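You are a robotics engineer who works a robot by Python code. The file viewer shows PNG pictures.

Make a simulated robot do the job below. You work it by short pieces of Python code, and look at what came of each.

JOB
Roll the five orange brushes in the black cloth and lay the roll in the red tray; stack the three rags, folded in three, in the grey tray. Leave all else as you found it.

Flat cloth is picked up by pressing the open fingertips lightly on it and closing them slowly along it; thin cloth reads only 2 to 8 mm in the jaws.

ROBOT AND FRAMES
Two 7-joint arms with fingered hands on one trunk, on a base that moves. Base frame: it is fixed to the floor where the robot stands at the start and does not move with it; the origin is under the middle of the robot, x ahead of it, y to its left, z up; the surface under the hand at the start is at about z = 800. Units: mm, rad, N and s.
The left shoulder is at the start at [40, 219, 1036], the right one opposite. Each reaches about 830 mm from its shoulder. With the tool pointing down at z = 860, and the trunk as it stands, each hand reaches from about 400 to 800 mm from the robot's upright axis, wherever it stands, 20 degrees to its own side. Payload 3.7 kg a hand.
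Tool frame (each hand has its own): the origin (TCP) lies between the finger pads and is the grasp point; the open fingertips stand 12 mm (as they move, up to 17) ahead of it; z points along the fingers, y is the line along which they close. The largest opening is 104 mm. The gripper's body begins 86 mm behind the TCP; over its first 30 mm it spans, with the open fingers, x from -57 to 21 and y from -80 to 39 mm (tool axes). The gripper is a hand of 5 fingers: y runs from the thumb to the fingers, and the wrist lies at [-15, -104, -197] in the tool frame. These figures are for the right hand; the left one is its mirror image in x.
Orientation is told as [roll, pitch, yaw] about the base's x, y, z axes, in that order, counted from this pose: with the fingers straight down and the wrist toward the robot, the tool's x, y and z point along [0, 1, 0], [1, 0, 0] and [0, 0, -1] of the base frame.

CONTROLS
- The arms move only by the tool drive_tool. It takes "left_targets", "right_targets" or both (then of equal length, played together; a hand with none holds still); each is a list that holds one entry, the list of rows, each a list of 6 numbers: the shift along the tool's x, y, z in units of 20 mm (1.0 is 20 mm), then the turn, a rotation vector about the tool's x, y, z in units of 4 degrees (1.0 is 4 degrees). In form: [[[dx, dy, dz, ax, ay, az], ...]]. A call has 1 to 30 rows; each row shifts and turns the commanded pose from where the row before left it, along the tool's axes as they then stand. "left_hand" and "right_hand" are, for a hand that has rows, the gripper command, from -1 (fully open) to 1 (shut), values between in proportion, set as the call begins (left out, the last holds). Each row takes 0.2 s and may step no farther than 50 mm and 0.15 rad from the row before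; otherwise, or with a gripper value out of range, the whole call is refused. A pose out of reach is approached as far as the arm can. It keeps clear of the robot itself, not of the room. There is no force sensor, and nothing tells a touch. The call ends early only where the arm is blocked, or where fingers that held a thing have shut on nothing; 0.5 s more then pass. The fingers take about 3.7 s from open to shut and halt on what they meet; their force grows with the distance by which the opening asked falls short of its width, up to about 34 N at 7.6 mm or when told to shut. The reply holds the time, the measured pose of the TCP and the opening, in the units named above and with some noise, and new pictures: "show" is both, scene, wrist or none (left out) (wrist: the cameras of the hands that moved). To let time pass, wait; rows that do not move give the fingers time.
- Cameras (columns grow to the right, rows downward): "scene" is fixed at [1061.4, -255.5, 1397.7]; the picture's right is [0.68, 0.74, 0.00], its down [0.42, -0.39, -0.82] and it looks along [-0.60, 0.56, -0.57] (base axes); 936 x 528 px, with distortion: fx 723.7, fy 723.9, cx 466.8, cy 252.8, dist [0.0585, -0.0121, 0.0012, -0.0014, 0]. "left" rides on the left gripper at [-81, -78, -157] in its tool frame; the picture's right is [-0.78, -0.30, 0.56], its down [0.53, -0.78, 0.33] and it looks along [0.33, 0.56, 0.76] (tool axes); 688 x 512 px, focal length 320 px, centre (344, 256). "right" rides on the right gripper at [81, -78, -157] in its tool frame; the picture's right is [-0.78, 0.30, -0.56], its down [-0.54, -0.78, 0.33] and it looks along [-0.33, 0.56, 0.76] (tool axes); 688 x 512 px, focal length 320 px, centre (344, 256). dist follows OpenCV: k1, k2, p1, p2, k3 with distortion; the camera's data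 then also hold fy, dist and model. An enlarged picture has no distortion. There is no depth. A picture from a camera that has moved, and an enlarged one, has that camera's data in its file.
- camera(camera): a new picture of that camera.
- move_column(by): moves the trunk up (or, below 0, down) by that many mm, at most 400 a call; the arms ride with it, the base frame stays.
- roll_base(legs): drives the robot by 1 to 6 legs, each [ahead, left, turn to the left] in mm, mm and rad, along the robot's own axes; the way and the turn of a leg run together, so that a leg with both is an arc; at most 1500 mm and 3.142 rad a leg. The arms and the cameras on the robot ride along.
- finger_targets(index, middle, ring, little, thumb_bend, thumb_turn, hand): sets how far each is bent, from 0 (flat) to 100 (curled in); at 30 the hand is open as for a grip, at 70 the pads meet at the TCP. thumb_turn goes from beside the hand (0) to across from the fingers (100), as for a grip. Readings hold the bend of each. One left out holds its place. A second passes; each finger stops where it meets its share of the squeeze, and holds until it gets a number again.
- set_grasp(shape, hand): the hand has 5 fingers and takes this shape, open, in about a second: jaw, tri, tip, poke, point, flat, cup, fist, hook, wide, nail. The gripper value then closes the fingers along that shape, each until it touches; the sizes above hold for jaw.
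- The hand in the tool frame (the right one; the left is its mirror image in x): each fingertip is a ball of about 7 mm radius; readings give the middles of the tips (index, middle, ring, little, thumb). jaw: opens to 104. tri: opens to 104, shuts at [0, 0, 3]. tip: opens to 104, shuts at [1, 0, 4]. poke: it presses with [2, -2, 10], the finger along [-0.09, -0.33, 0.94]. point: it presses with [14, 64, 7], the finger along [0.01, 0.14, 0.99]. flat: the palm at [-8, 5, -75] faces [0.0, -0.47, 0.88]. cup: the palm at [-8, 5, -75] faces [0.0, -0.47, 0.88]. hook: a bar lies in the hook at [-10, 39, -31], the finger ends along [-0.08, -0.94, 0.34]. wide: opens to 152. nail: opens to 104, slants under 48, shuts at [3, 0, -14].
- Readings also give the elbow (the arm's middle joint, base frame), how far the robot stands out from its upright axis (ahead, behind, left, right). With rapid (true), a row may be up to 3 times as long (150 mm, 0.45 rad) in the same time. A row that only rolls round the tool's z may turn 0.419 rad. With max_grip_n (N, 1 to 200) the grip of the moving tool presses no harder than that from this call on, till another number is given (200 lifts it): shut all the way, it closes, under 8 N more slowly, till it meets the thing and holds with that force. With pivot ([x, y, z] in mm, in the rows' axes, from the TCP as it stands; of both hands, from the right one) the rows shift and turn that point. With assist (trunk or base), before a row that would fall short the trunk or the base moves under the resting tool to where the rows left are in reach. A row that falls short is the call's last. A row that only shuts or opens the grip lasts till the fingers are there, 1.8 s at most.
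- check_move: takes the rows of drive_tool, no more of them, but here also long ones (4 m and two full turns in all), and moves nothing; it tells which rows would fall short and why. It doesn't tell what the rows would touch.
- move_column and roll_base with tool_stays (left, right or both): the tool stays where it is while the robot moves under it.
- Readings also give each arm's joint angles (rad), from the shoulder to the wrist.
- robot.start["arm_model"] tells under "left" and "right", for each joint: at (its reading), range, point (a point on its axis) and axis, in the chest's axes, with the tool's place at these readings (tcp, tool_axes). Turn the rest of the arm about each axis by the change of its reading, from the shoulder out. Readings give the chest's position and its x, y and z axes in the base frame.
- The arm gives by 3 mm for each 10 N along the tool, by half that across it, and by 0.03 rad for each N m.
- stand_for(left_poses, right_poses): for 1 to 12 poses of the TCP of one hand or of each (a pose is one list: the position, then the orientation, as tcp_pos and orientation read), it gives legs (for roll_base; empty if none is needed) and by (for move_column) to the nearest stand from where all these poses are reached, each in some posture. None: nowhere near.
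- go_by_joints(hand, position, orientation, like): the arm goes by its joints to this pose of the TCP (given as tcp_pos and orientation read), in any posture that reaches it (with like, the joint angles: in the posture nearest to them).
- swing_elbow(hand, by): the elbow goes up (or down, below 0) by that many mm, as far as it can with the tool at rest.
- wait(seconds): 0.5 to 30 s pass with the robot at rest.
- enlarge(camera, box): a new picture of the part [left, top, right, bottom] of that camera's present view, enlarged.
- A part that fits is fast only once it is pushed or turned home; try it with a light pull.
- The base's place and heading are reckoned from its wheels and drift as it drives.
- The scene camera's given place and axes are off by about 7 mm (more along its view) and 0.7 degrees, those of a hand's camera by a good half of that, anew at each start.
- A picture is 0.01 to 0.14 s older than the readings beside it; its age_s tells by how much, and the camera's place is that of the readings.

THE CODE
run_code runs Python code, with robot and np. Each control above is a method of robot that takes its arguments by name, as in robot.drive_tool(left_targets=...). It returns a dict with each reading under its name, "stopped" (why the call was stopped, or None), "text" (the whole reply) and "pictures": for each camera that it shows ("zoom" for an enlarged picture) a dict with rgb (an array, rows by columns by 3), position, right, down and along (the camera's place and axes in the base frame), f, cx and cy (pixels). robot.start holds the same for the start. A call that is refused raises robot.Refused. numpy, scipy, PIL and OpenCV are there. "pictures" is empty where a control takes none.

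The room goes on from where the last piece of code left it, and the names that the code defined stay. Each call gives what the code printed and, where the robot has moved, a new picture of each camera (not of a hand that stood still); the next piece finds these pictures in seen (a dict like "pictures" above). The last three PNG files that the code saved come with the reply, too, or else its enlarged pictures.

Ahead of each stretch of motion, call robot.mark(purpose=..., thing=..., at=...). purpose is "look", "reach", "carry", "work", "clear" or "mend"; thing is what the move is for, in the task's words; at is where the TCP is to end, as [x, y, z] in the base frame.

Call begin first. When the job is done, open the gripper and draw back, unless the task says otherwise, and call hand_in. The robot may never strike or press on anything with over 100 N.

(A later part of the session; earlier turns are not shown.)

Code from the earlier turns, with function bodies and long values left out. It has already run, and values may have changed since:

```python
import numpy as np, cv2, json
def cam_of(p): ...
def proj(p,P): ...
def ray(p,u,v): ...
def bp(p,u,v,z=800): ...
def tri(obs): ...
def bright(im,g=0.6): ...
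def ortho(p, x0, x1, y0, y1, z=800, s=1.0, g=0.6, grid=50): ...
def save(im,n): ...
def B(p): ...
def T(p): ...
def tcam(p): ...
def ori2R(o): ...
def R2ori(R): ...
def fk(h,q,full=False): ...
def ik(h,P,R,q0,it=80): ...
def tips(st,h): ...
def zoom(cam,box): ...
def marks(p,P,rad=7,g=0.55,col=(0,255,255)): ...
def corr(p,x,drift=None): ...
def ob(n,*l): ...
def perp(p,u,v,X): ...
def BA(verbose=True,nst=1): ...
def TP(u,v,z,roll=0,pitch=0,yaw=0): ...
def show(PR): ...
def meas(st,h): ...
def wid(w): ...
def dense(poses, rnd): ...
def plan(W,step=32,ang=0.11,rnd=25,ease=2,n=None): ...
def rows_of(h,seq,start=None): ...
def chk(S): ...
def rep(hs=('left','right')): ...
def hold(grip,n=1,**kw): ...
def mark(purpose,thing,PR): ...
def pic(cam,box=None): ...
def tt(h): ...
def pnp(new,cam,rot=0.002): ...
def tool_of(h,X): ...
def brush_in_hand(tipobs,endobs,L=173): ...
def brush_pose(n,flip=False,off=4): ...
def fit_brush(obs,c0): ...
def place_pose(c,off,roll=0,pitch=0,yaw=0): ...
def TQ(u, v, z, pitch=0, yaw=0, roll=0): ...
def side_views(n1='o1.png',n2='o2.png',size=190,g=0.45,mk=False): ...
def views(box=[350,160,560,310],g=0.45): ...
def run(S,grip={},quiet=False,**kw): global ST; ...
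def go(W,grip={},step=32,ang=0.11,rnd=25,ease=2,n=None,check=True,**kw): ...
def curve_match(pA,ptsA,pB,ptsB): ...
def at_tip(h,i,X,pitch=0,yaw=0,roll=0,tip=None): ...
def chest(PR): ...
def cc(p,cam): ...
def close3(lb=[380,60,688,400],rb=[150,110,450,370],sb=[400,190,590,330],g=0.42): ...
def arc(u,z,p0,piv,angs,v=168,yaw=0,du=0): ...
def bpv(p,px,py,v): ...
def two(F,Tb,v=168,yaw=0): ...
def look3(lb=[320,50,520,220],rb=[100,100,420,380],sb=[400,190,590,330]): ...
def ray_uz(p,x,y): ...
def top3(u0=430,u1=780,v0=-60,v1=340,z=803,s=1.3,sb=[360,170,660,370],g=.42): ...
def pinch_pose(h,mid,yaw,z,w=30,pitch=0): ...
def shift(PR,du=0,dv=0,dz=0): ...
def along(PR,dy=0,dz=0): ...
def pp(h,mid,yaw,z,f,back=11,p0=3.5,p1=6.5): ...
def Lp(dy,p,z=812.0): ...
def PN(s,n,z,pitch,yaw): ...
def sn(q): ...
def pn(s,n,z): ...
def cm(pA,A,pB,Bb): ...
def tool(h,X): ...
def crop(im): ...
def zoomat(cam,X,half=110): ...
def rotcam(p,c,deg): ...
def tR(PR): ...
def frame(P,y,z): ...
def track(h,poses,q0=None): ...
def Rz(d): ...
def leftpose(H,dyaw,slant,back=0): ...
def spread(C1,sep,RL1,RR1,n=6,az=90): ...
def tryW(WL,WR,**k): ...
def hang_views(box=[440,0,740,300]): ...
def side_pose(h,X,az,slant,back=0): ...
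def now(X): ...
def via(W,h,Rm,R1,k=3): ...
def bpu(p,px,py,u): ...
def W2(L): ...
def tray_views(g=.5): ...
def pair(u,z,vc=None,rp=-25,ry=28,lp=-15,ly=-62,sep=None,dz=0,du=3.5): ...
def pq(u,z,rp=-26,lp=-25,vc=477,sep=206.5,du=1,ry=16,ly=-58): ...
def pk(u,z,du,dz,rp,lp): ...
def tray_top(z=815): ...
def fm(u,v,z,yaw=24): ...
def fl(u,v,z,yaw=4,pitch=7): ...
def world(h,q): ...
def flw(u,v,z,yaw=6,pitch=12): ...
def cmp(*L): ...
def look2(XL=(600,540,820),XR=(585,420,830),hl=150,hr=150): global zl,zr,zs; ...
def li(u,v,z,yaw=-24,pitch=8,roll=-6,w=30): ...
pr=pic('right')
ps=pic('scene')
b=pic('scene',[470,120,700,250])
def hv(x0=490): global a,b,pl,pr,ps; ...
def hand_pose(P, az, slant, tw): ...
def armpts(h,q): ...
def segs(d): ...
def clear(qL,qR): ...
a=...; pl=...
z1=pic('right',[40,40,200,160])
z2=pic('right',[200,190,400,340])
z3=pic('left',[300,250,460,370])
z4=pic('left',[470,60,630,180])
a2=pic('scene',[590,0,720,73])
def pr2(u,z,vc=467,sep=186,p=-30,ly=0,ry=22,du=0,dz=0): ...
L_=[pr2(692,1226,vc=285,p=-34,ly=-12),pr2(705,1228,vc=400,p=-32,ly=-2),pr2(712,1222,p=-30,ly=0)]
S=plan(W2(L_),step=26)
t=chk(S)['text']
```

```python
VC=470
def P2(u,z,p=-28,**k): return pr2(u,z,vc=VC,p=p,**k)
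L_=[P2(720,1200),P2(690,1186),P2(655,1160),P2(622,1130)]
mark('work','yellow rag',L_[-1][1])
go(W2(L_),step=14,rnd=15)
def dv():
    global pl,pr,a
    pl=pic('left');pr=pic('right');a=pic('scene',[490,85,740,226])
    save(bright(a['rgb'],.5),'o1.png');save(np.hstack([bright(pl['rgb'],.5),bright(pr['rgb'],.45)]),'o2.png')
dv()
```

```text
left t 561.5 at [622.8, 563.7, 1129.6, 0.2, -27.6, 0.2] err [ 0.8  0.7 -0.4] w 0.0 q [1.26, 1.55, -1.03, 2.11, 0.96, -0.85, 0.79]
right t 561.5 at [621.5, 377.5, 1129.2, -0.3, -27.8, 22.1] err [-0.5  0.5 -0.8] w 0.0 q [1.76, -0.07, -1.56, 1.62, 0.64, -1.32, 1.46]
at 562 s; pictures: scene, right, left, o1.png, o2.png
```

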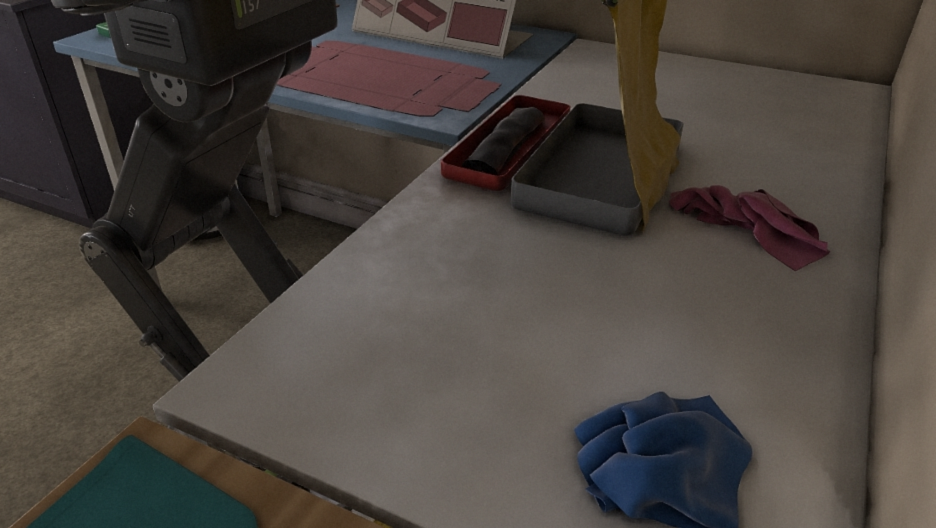

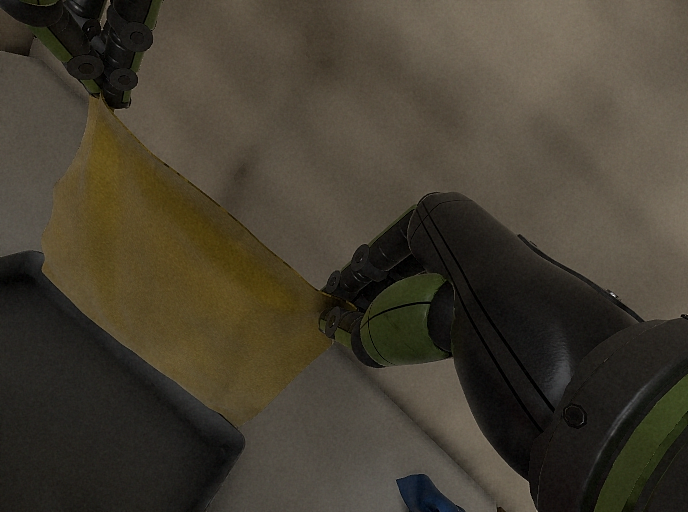

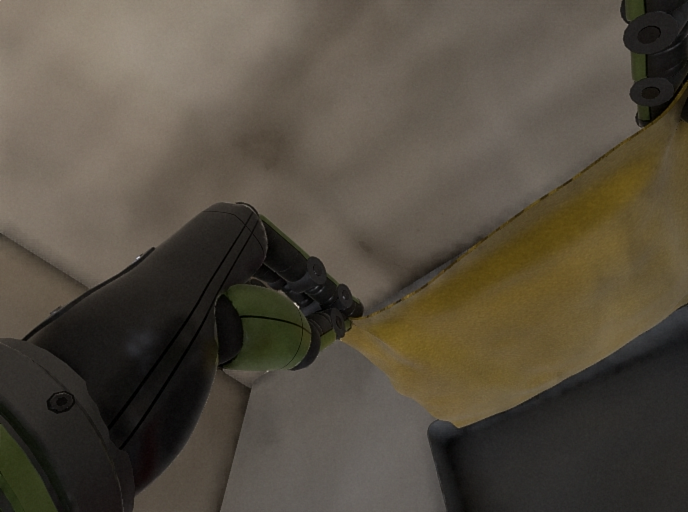

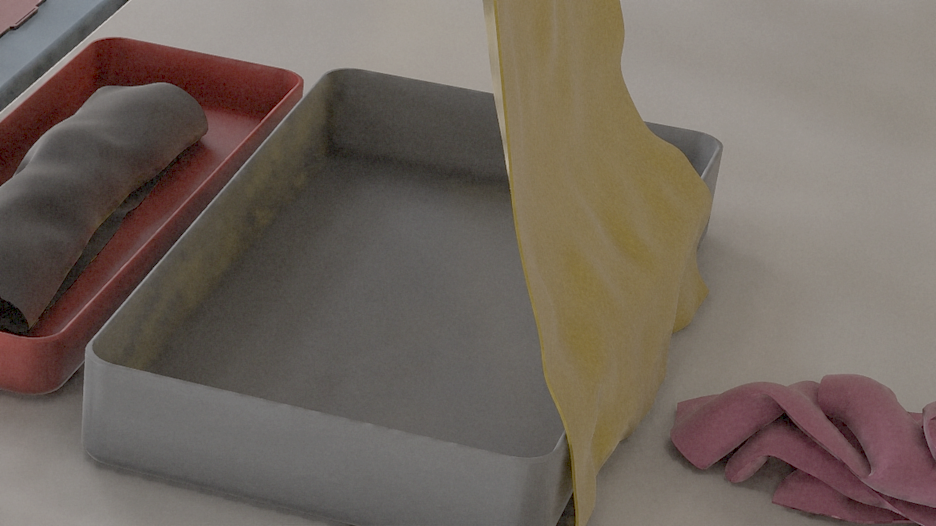

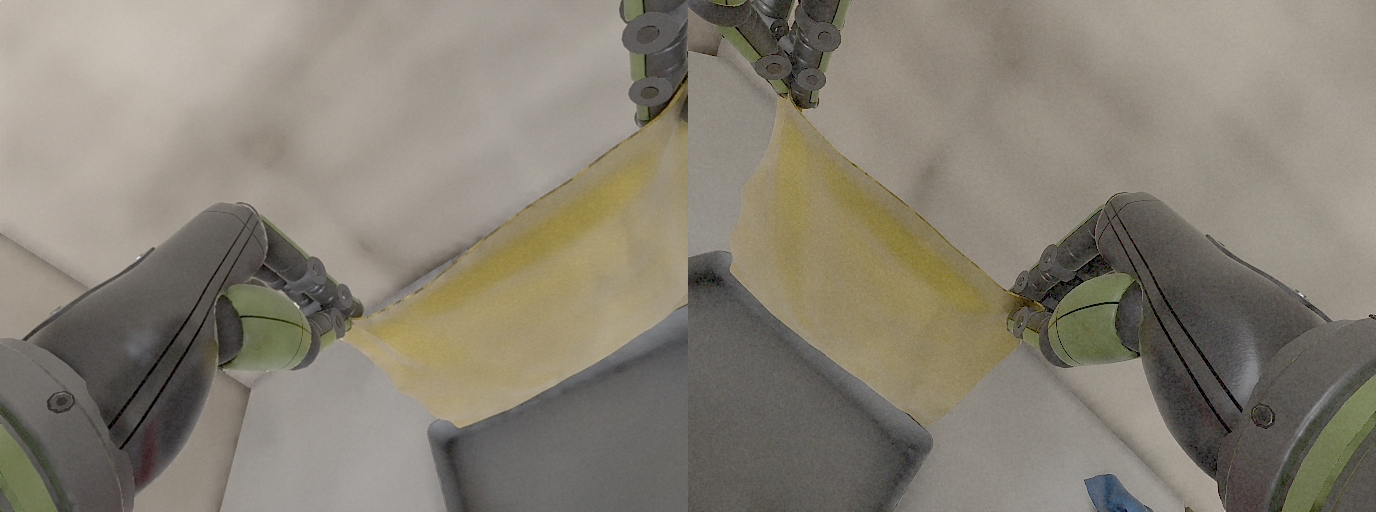

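```python
print(bp(pl,459,427,853).round(0),bp(pr,238,426,853).round(0),bp(pr,43,275,853).round(0),bp(a,568,435,853).round(0),bp(a,712,188,853).round(0))
L_=[P2(655,1190),P2(674,1218)]
mark('work','yellow rag',L_[-1][1])
go(W2(L_),step=18,rnd=15);robot.wait(seconds=0.8)
dv()
```

```text
[696. 612. 853.] [717. 348. 853.] [682. 629. 853.] [721. 336. 853.] [717. 589. 853.]
left t 564.1 at [675.5, 563.8, 1217.3, 0.1, -27.6, 0.2] err [ 1.5  0.8 -0.7] w 0.0 q [1.45, 1.28, -0.92, 1.83, 1.1, -1.12, 0.55]
right t 564.1 at [673.7, 378.0, 1217.0, -0.4, -27.9, 22.2] err [-0.3  1.  -1. ] w 0.0 q [1.93, -0.09, -1.52, 1.34, 0.87, -1.17, 1.24]
at 566 s; pictures: scene, right, left, o1.png, o2.png
```

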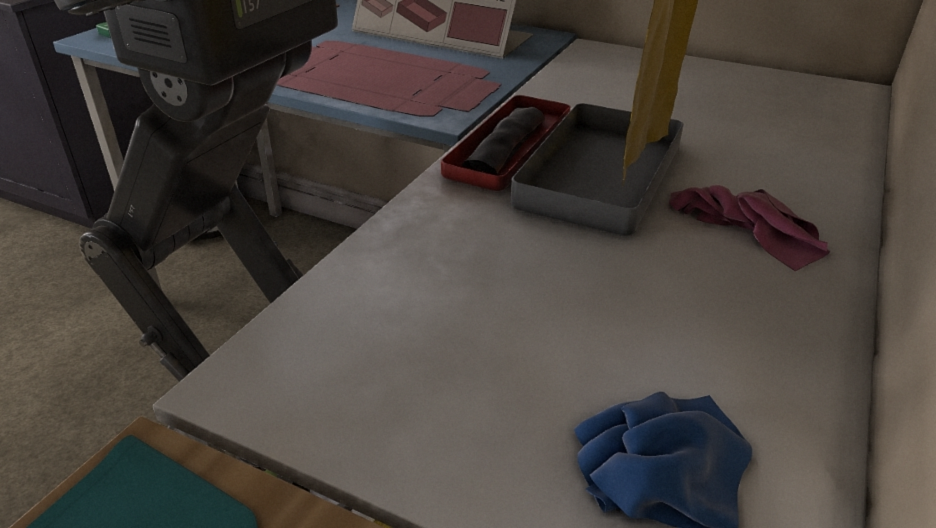

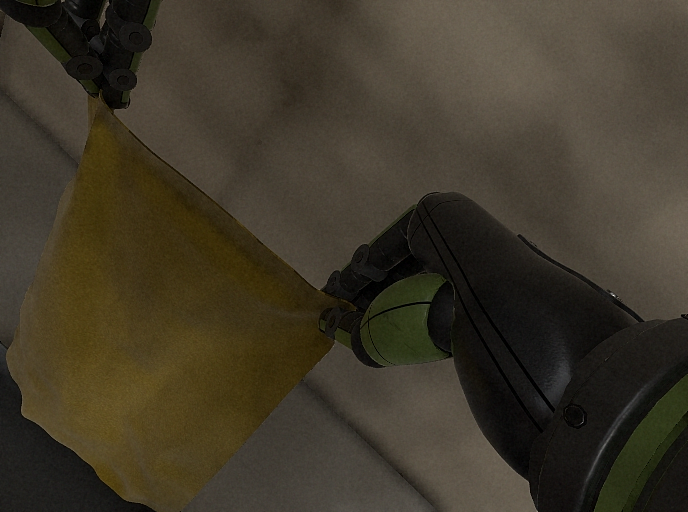

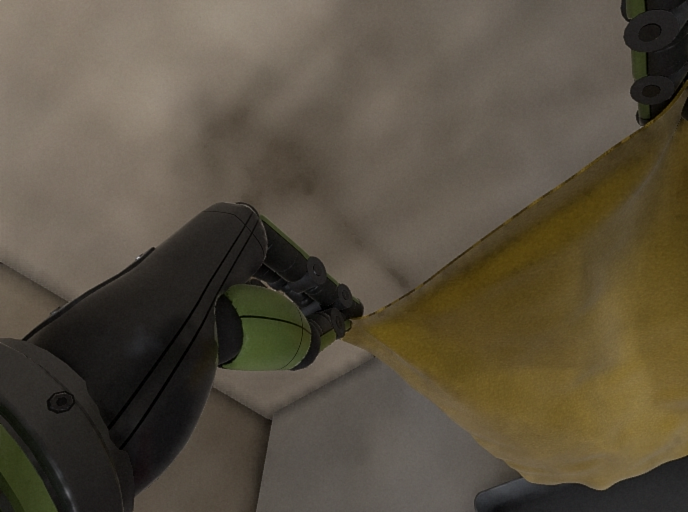

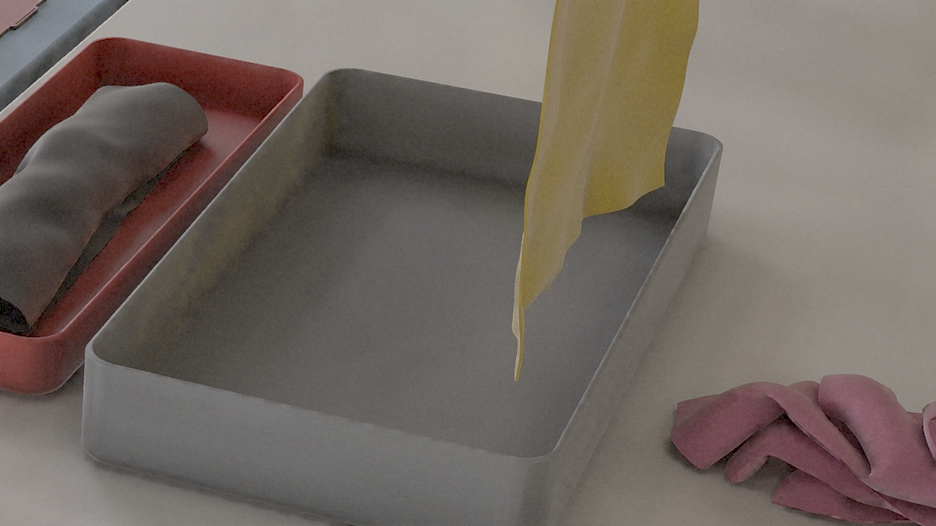

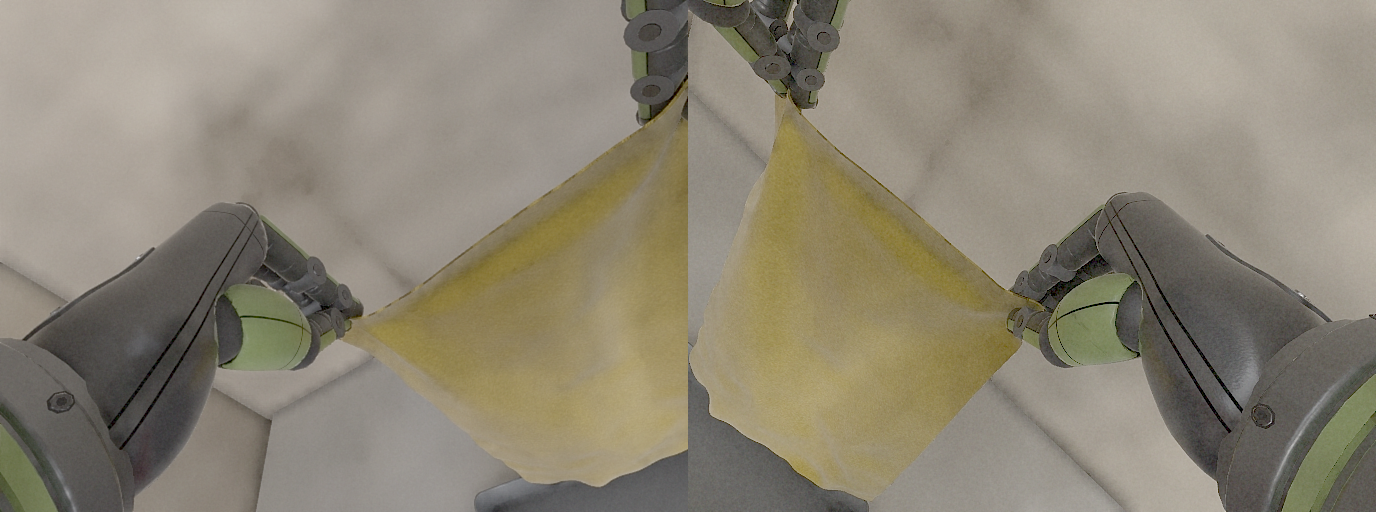

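```python
L_=[P2(680,1182),P2(660,1161),P2(625,1134)]
mark('work','yellow rag',L_[-1][1])
go(W2(L_),step=14,rnd=12)
dv()
```

```text
left t 568.5 at [625.4, 563.4, 1134.3, 0.3, -27.7, 0.2] err [0.4 0.4 0.3] w 0.0 q [1.22, 1.54, -0.98, 2.1, 0.97, -0.87, 0.78]
right t 568.5 at [624.8, 376.3, 1132.7, -0.4, -27.8, 22.1] err [-0.2 -0.7 -1.3] w 0.0 q [1.82, -0.07, -1.61, 1.61, 0.69, -1.28, 1.5]
at 569 s; pictures: scene, right, left, o1.png, o2.png
```

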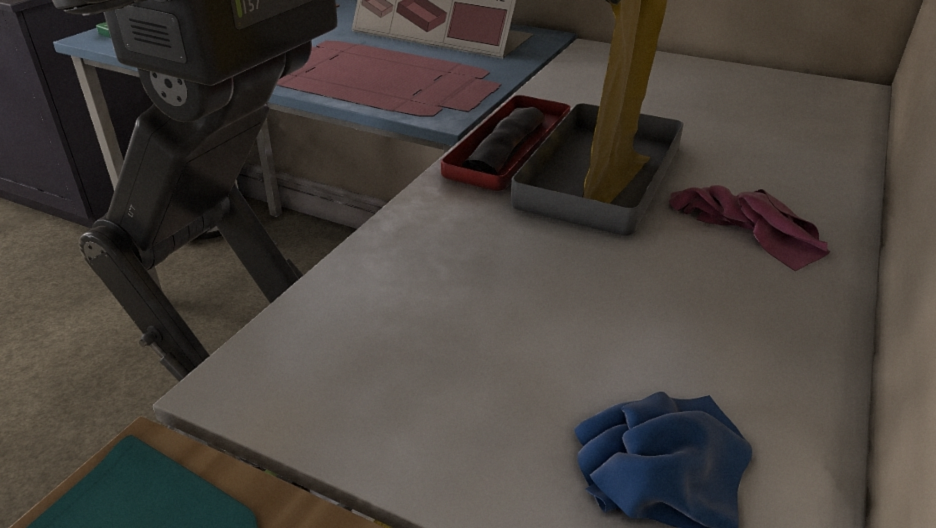

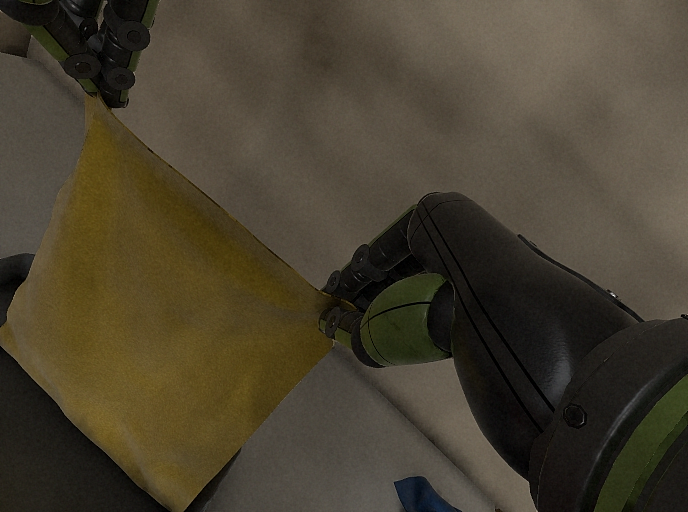

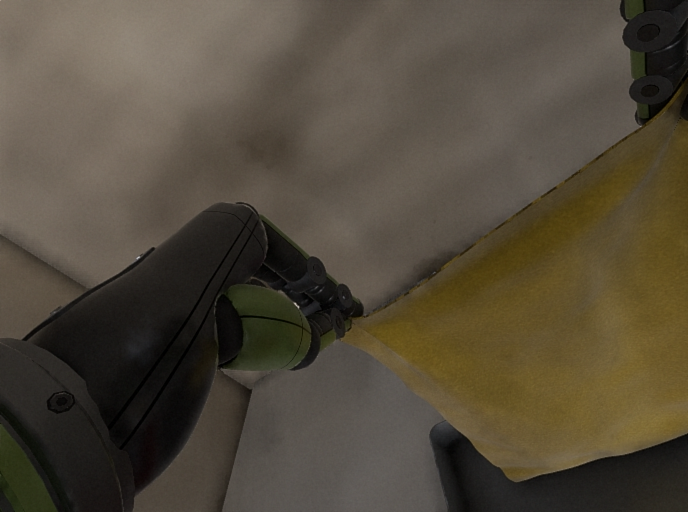

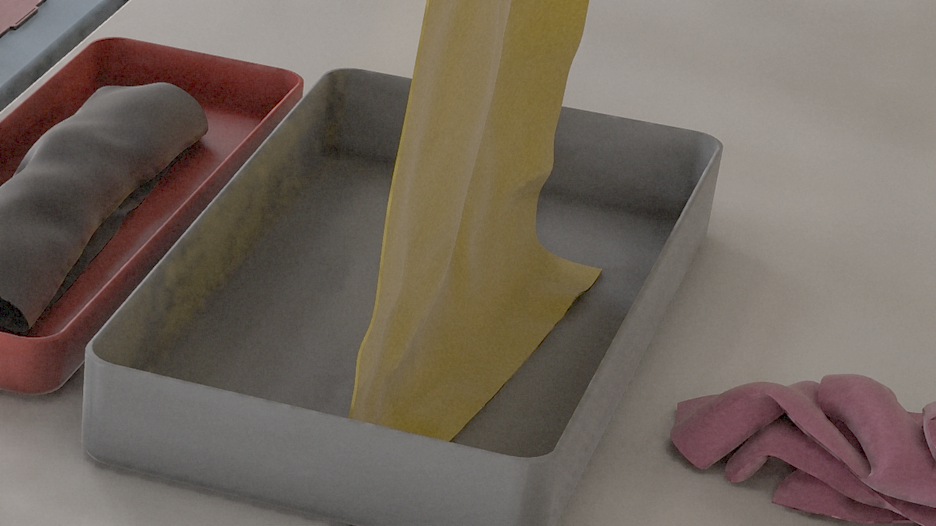

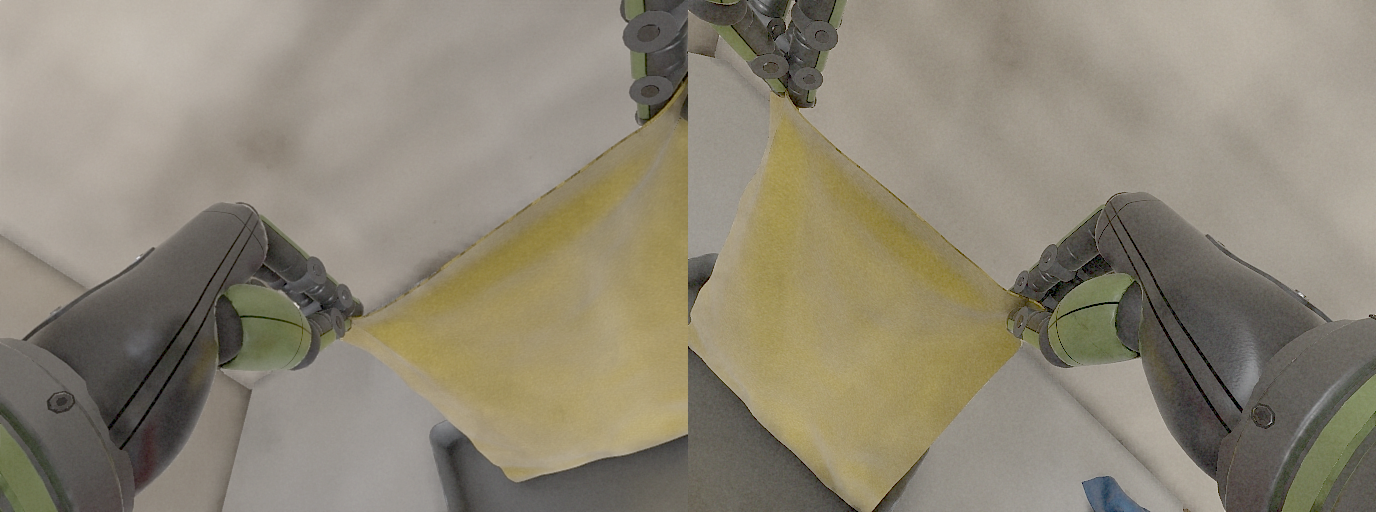

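```python
for q_ in [(601,268),(580,295),(520,365),(452,440)]: print(bp(a,*q_,806).round(0))
print(bp(a,540,250,810).round(0),bpv(a,352,415,348).round(0))
print(bp(pl,515,482,815).round(0),bp(pl,600,458,815).round(0),bp(pr,180,511,815).round(0),bp(pr,80,433,815).round(0),bp(pr,0,345,815).round(0))
```

```text
[675. 579. 806.]
[673. 547. 806.]
[668. 468. 806.]
[662. 390. 806.]
[645. 576. 810.] [629. 348. 831.]
[647. 584. 815.] [644. 497. 815.] [640. 336. 815.] [627. 465. 815.] [632. 588. 815.]
at 569 s; pictures: none, as the robot has not moved
```

```python
L_=[P2(590,1098,du=4),P2(560,1068,du=8,p=-26),P2(560,1040,du=8,p=-25)]
mark('work','yellow rag',L_[-1][1])
go(W2(L_),step=16,rnd=10)
dv()
```

```text
left t 571.7 at [563.6, 562.9, 1040.4, 0.1, -24.7, 0.2] err [-0.4 -0.1  0.4] w 0.0 q [1.17, 1.74, -1.29, 2.3, 0.64, -0.65, 1.08]
right t 571.7 at [555.5, 376.6, 1039.7, -0.5, -25.0, 22.1] err [-0.5 -0.4 -0.3] w 0.0 q [1.54, -0.11, -1.62, 1.8, 0.45, -1.51, 1.57]
at 572 s; pictures: scene, right, left, o1.png, o2.png
```

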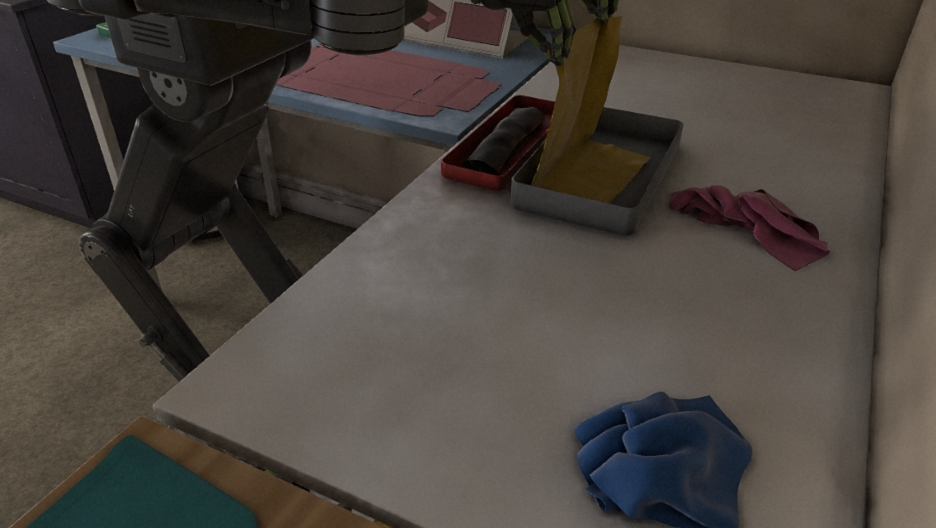

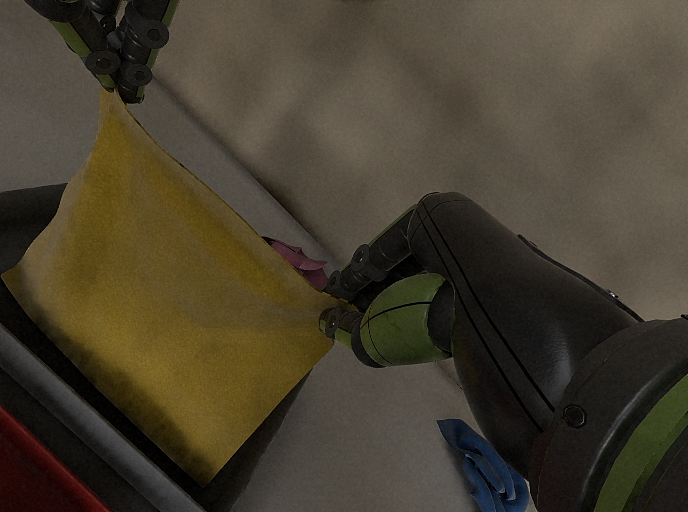

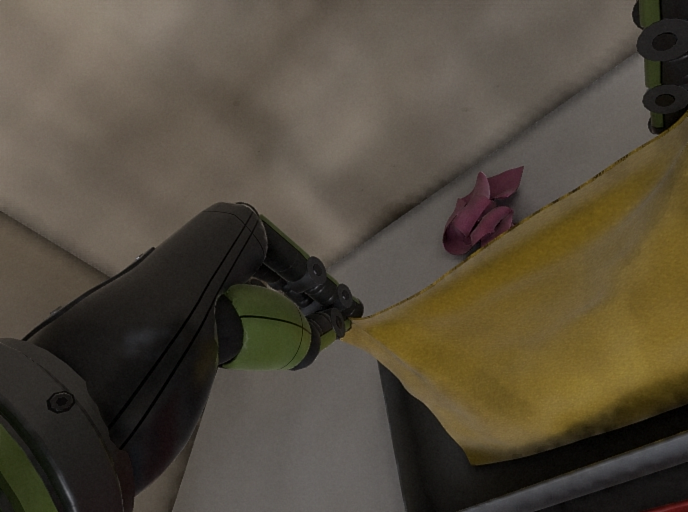

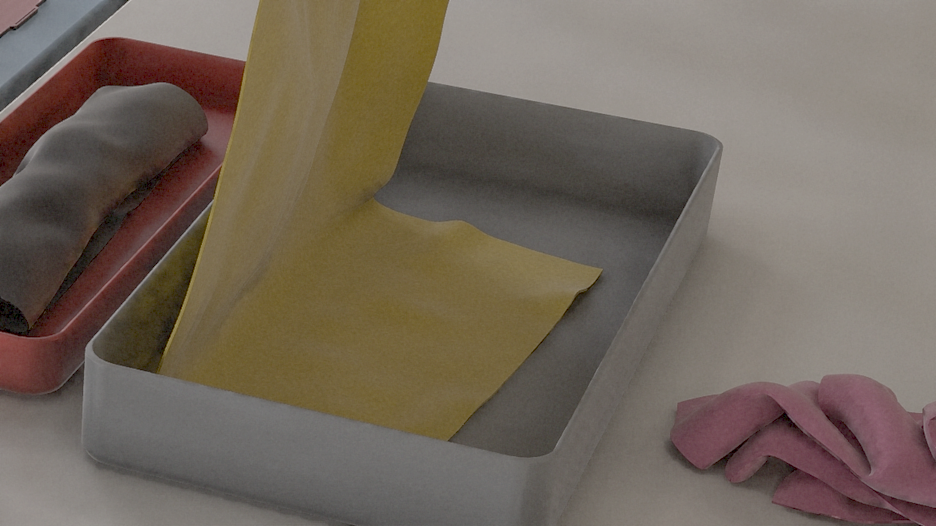

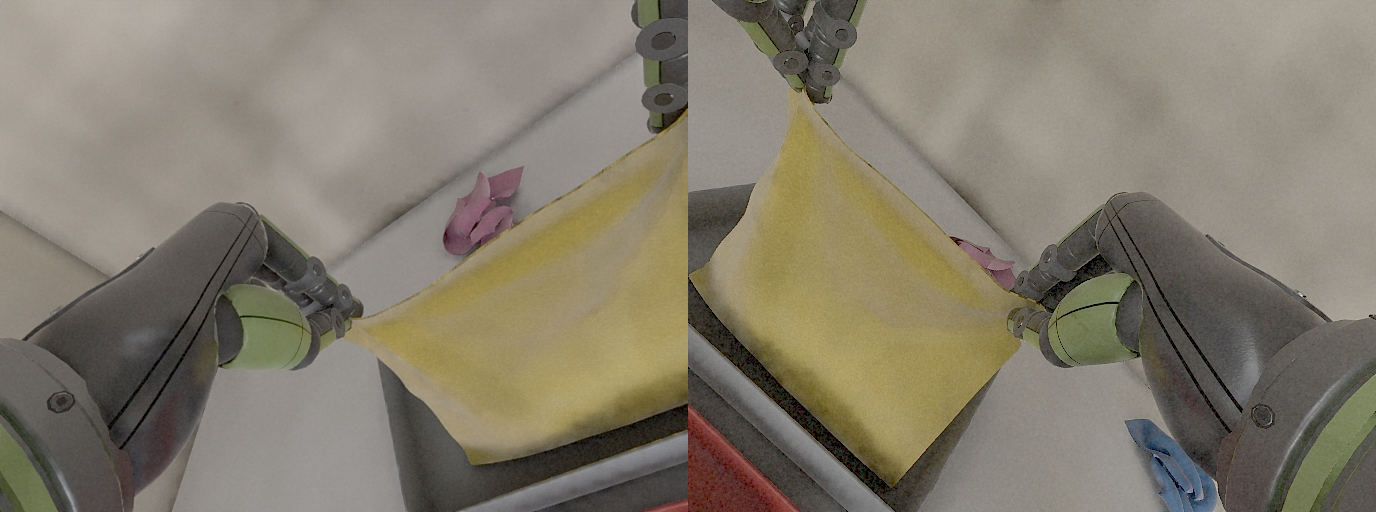

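```python
print(tri([(pl,472,464),(pr,1,276)]))
for p_,q_ in [(pl,(472,464)),(pl,(560,447)),(pl,(680,407)),(pr,(203,487)),(pr,(110,403)),(pr,(30,320))]: print(bp(p_,*q_,815).round(0))
print(bp(a,375,200,806).round(0),bp(a,601,268,806).round(0),bp(a,452,440,806).round(0))
```

```text
(array([542.0114587 , 581.80723651, 843.40230477]), [6.6, 6.6])
[560. 591. 815.]
[551. 514. 815.]
[550. 426. 815.]
[545. 340. 815.]
[539. 449. 815.]
[540. 549. 815.]
[554. 599. 806.] [675. 579. 806.] [662. 390. 806.]
at 572 s; pictures: none, as the robot has not moved
```

```python
L_=[P2(585,1024,du=8,p=-25),P2(622,990,du=10,p=-24),P2(654,958,du=10,p=-22),P2(654,934,du=10,p=-22)]
mark('work','yellow rag',L_[-1][1])
go(W2(L_),step=15,rnd=10)
dv()
```

```text
left t 574.9 at [658.5, 562.9, 933.2, -0.2, -21.6, 0.2] err [-0.5 -0.1 -0.8] w 0.0 q [1.03, 1.37, -1.35, 1.89, 0.43, -0.57, 1.16]
right t 574.9 at [648.3, 375.9, 933.0, -0.3, -21.8, 21.9] err [-0.7 -1.1 -1. ] w 0.0 q [1.28, -0.09, -1.63, 1.41, 0.28, -1.16, 1.4]
at 575 s; pictures: scene, right, left, o1.png, o2.png
```

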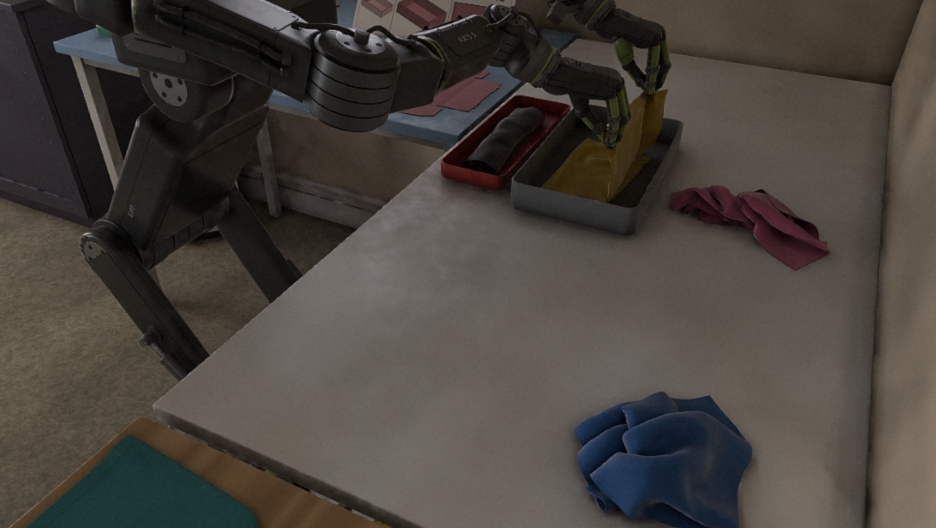

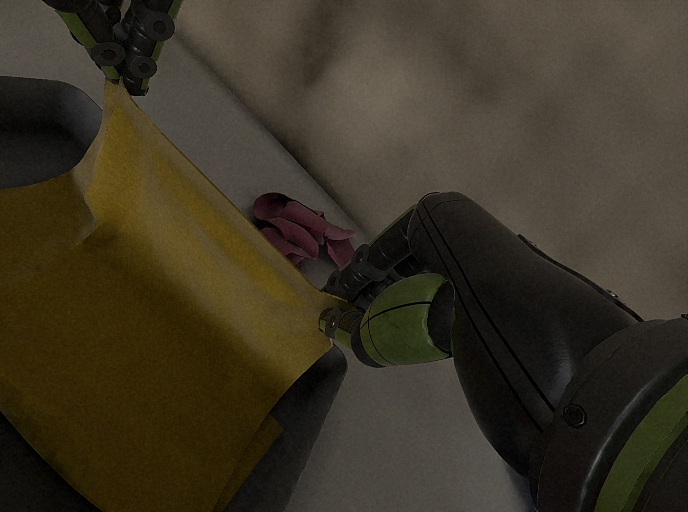

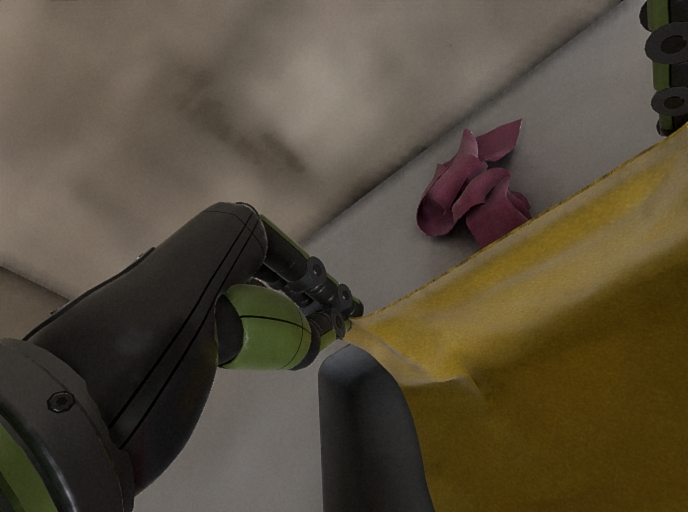

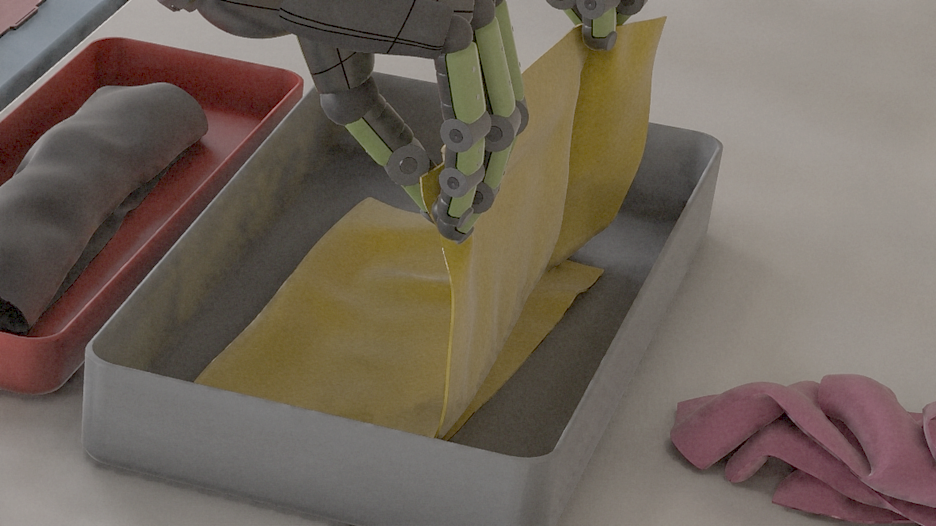

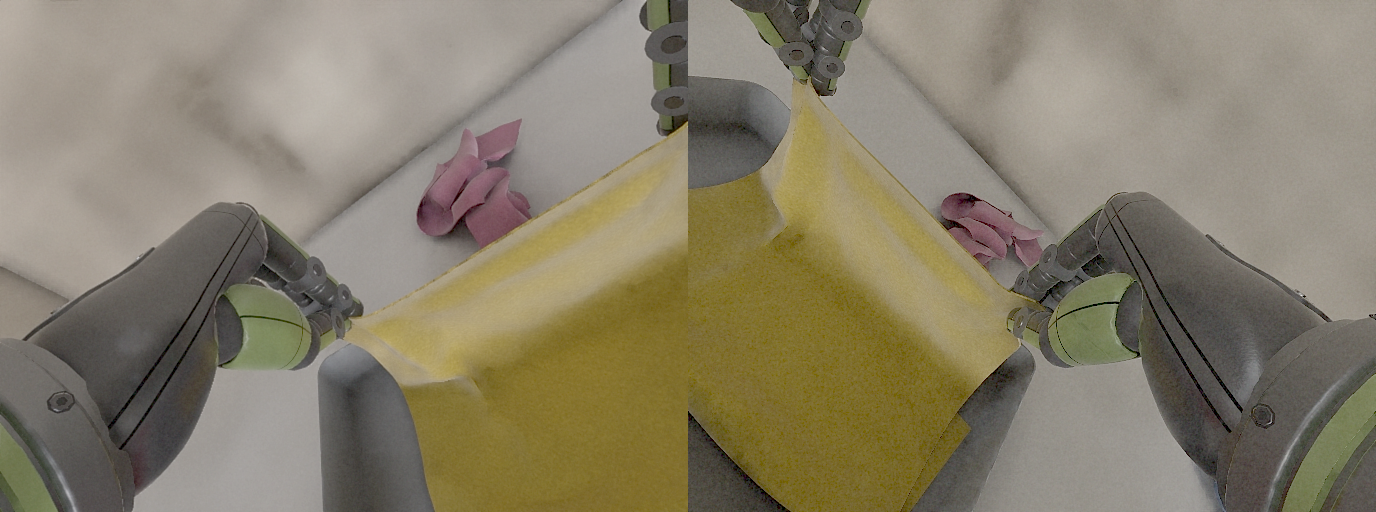

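```python
for q_ in [(370,198),(290,280),(197,380)]: print('f1',bp(a,*q_,813).round(0))
print(bp(pr,0,410,813).round(0),bp(pr,105,511,813).round(0))
print('bottom corner',bp(pr,283,430,806).round(0))
print('right edge',curve_match(a,[(452,290),(450,350),(445,410)],pr,[(335,347),(300,378),(270,412),(245,452),(215,511)]).round(0))
print('left edge',curve_match(a,[(650,100),(637,170),(612,220),(575,255)],pl,[(340,338),(370,355),(395,378),(408,405),(420,450),(433,511)]).round(0))
print(bpv(a,666,17,595).round(0),bpv(a,666,17,585).round(0))
```

```text
f1 [556. 585. 813.]
f1 [552. 484. 813.]
f1 [550. 375. 813.]
[548. 463. 813.] [550. 389. 813.]
bottom corner [654. 330. 806.]
[661.9 356.5 893.1] [0.1, 0.1]
[665.3 354.  868.2] [0.3, 0.3]
[666.8 351.7 841.6] [0.2, 0.2]
right edge [[662. 357. 893.]
 [665. 354. 868.]
 [667. 352. 842.]]
[681.6 590.9 888.9] [0.2, 0.2]
[681.6 588.8 854.5] [0.1, 0.1]
[674.2 588.3 827.2] [0.1, 0.1]
[657.8 595.5 801.6] [0.0, 0.0]
left edge [[682. 591. 889.]
 [682. 589. 855.]
 [674. 588. 827.]
 [658. 595. 802.]]
[681. 595. 928.] [683. 585. 932.]
at 575 s; pictures: none, as the robot has not moved
```

```python
L_=[P2(642,914,du=8,p=-23,ly=2,ry=24),P2(614,884,du=6,p=-23,ly=4,ry=26),P2(590,857,du=6,p=-20,ly=4,ry=27),P2(575,838,du=6,p=-15,ly=2,ry=28)]
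S=plan(W2(L_),step=12,rnd=10);t=chk(S)['text'];print(t[:100],clear(track('left',S['left'])[0],track('right',S['right'])[0]))
if t.startswith('every'):
    mark('work','yellow rag',L_[-1][1])
    run(S)
    pl,pr,zz=tray_top()
```

```text
every row is in reach
left fingertips at the last pose, as now bent (base frame): [[356.0, 720.0, 83 [(90, 'cam', 'cam'), (151, 'cam', 'hand')]
left t 578.3 at [576.8, 561.8, 838.1, 0.0, -14.5, 2.5] err [-1.2 -1.2  0.1] w 0.0 q [0.77, 1.42, -1.38, 1.98, 0.1, -0.6, 1.49]
right t 578.3 at [571.3, 375.2, 836.9, -0.4, -14.8, 28.0] err [-0.7 -1.8 -1.1] w 0.0 q [0.99, -0.06, -1.59, 1.48, 0.14, -1.16, 1.27]
at 578 s; pictures: scene, right, left, o2.png, o1.png
```

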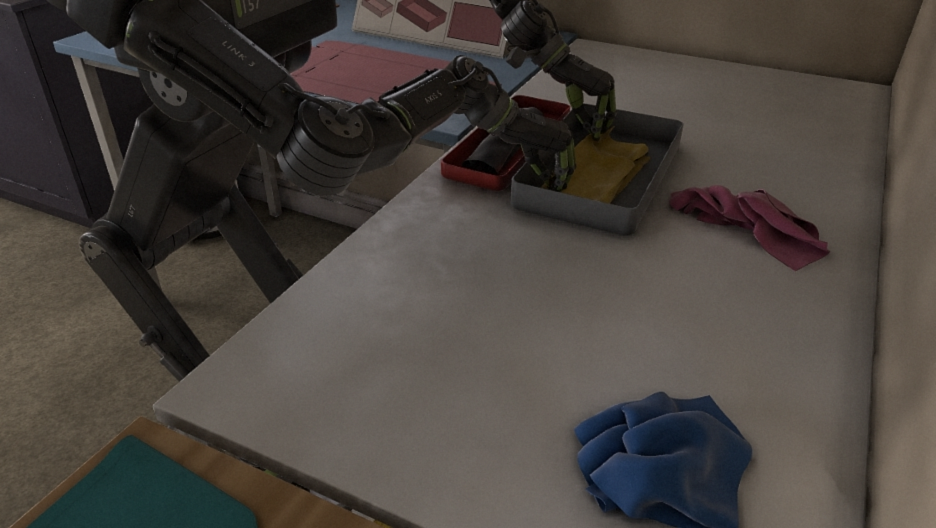

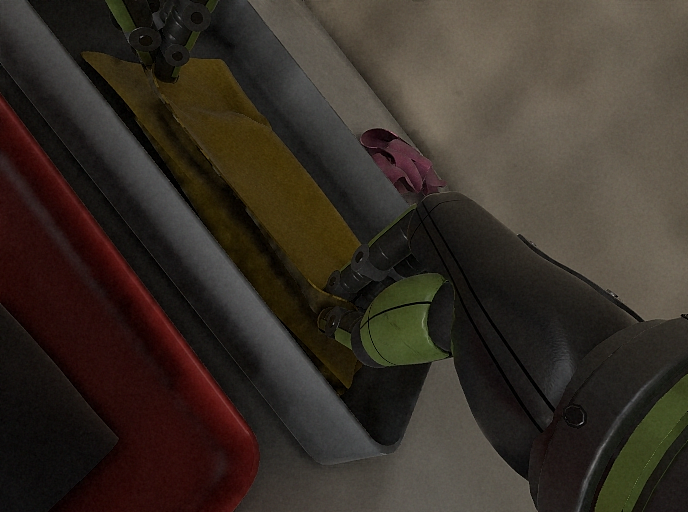

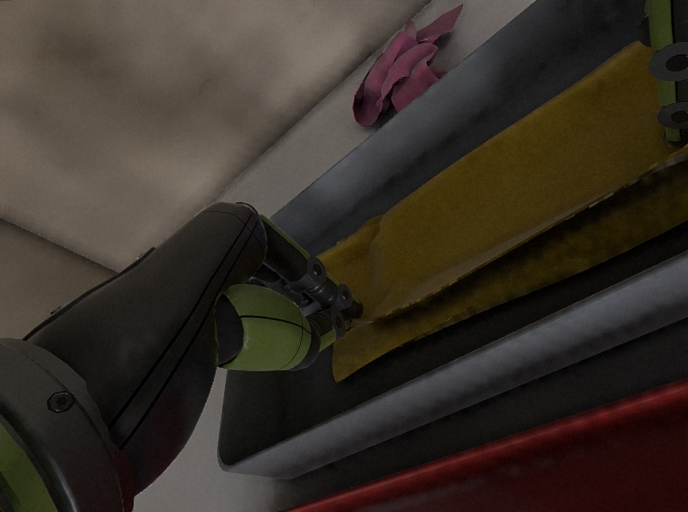

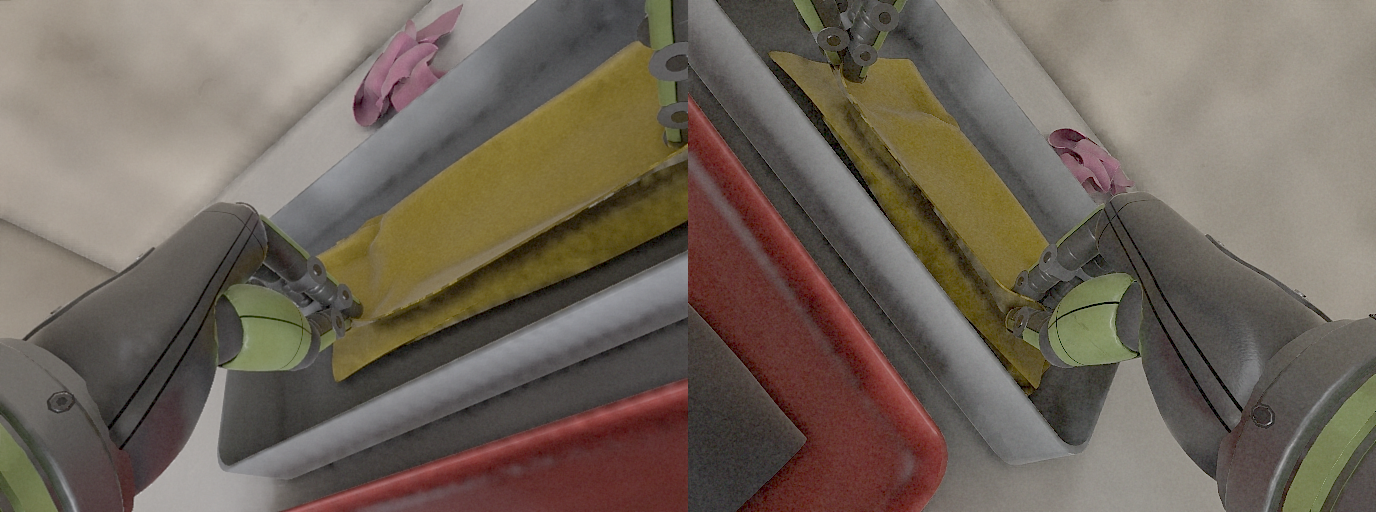

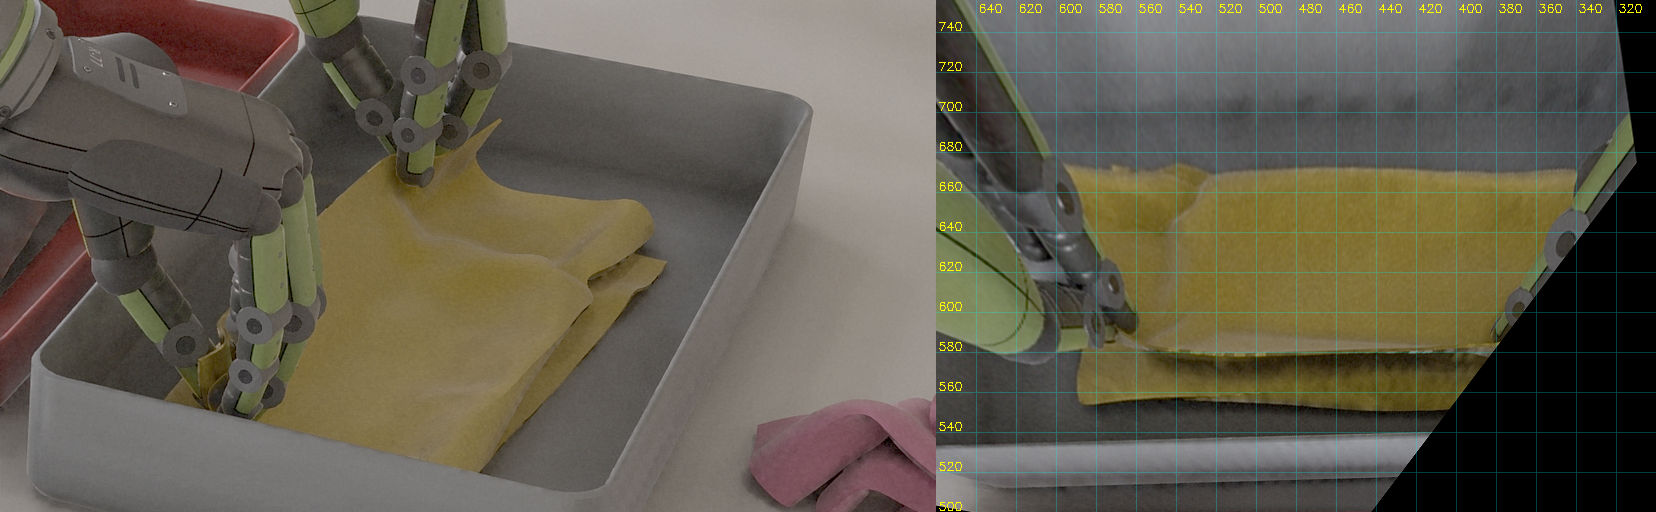

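```python
E_=P2(567,829,du=4,p=-12,ly=6,ry=28,sep=188)
mark('work','yellow rag',E_[1])
go(W2([E_]),step=6)
mark('clear','yellow rag',TP(600,300,930))
run({'left':[shift(E_[0],2,0,0)]*3,'right':[shift(E_[1],2,0,0)]*3},{'left':13,'right':13},quiet=True)
L_=[P2(568,847,du=4,p=-8,ly=4,ry=28,sep=188),P2(562,868,du=4,p=-6,ly=0,ry=28,sep=190),(TP(590,570,925,0,-8,-8),TP(600,330,925,0,-8,28))]
go(W2(L_),step=18,rnd=10)
pl,pr,zz=tray_top()
```

```text
left t 579.7 at [567.8, 562.5, 829.6, -0.4, -11.5, 6.1] err [-1.2 -1.5  0.6] w 0.0 q [0.78, 1.4, -1.39, 1.99, 0.17, -0.67, 1.47]
right t 579.7 at [564.5, 374.0, 828.1, -0.3, -11.9, 27.9] err [-0.5 -2.  -0.9] w 0.0 q [0.98, -0.07, -1.59, 1.46, 0.18, -1.17, 1.24]
left t 583.3 at [590.3, 569.6, 925.5, -0.1, -7.6, -7.8] err [ 0.3 -0.4  0.5] w 12.7 q [1.04, 1.5, -1.31, 1.95, 1.03, -0.62, 0.57]
right t 583.3 at [599.2, 328.5, 923.9, -0.4, -7.6, 28.1] err [-0.8 -1.5 -1.1] w 13.0 q [1.23, 0.05, -1.48, 1.61, 0.54, -1.27, 1.12]
at 583 s; pictures: scene, right, left, o2.png, o1.png
```

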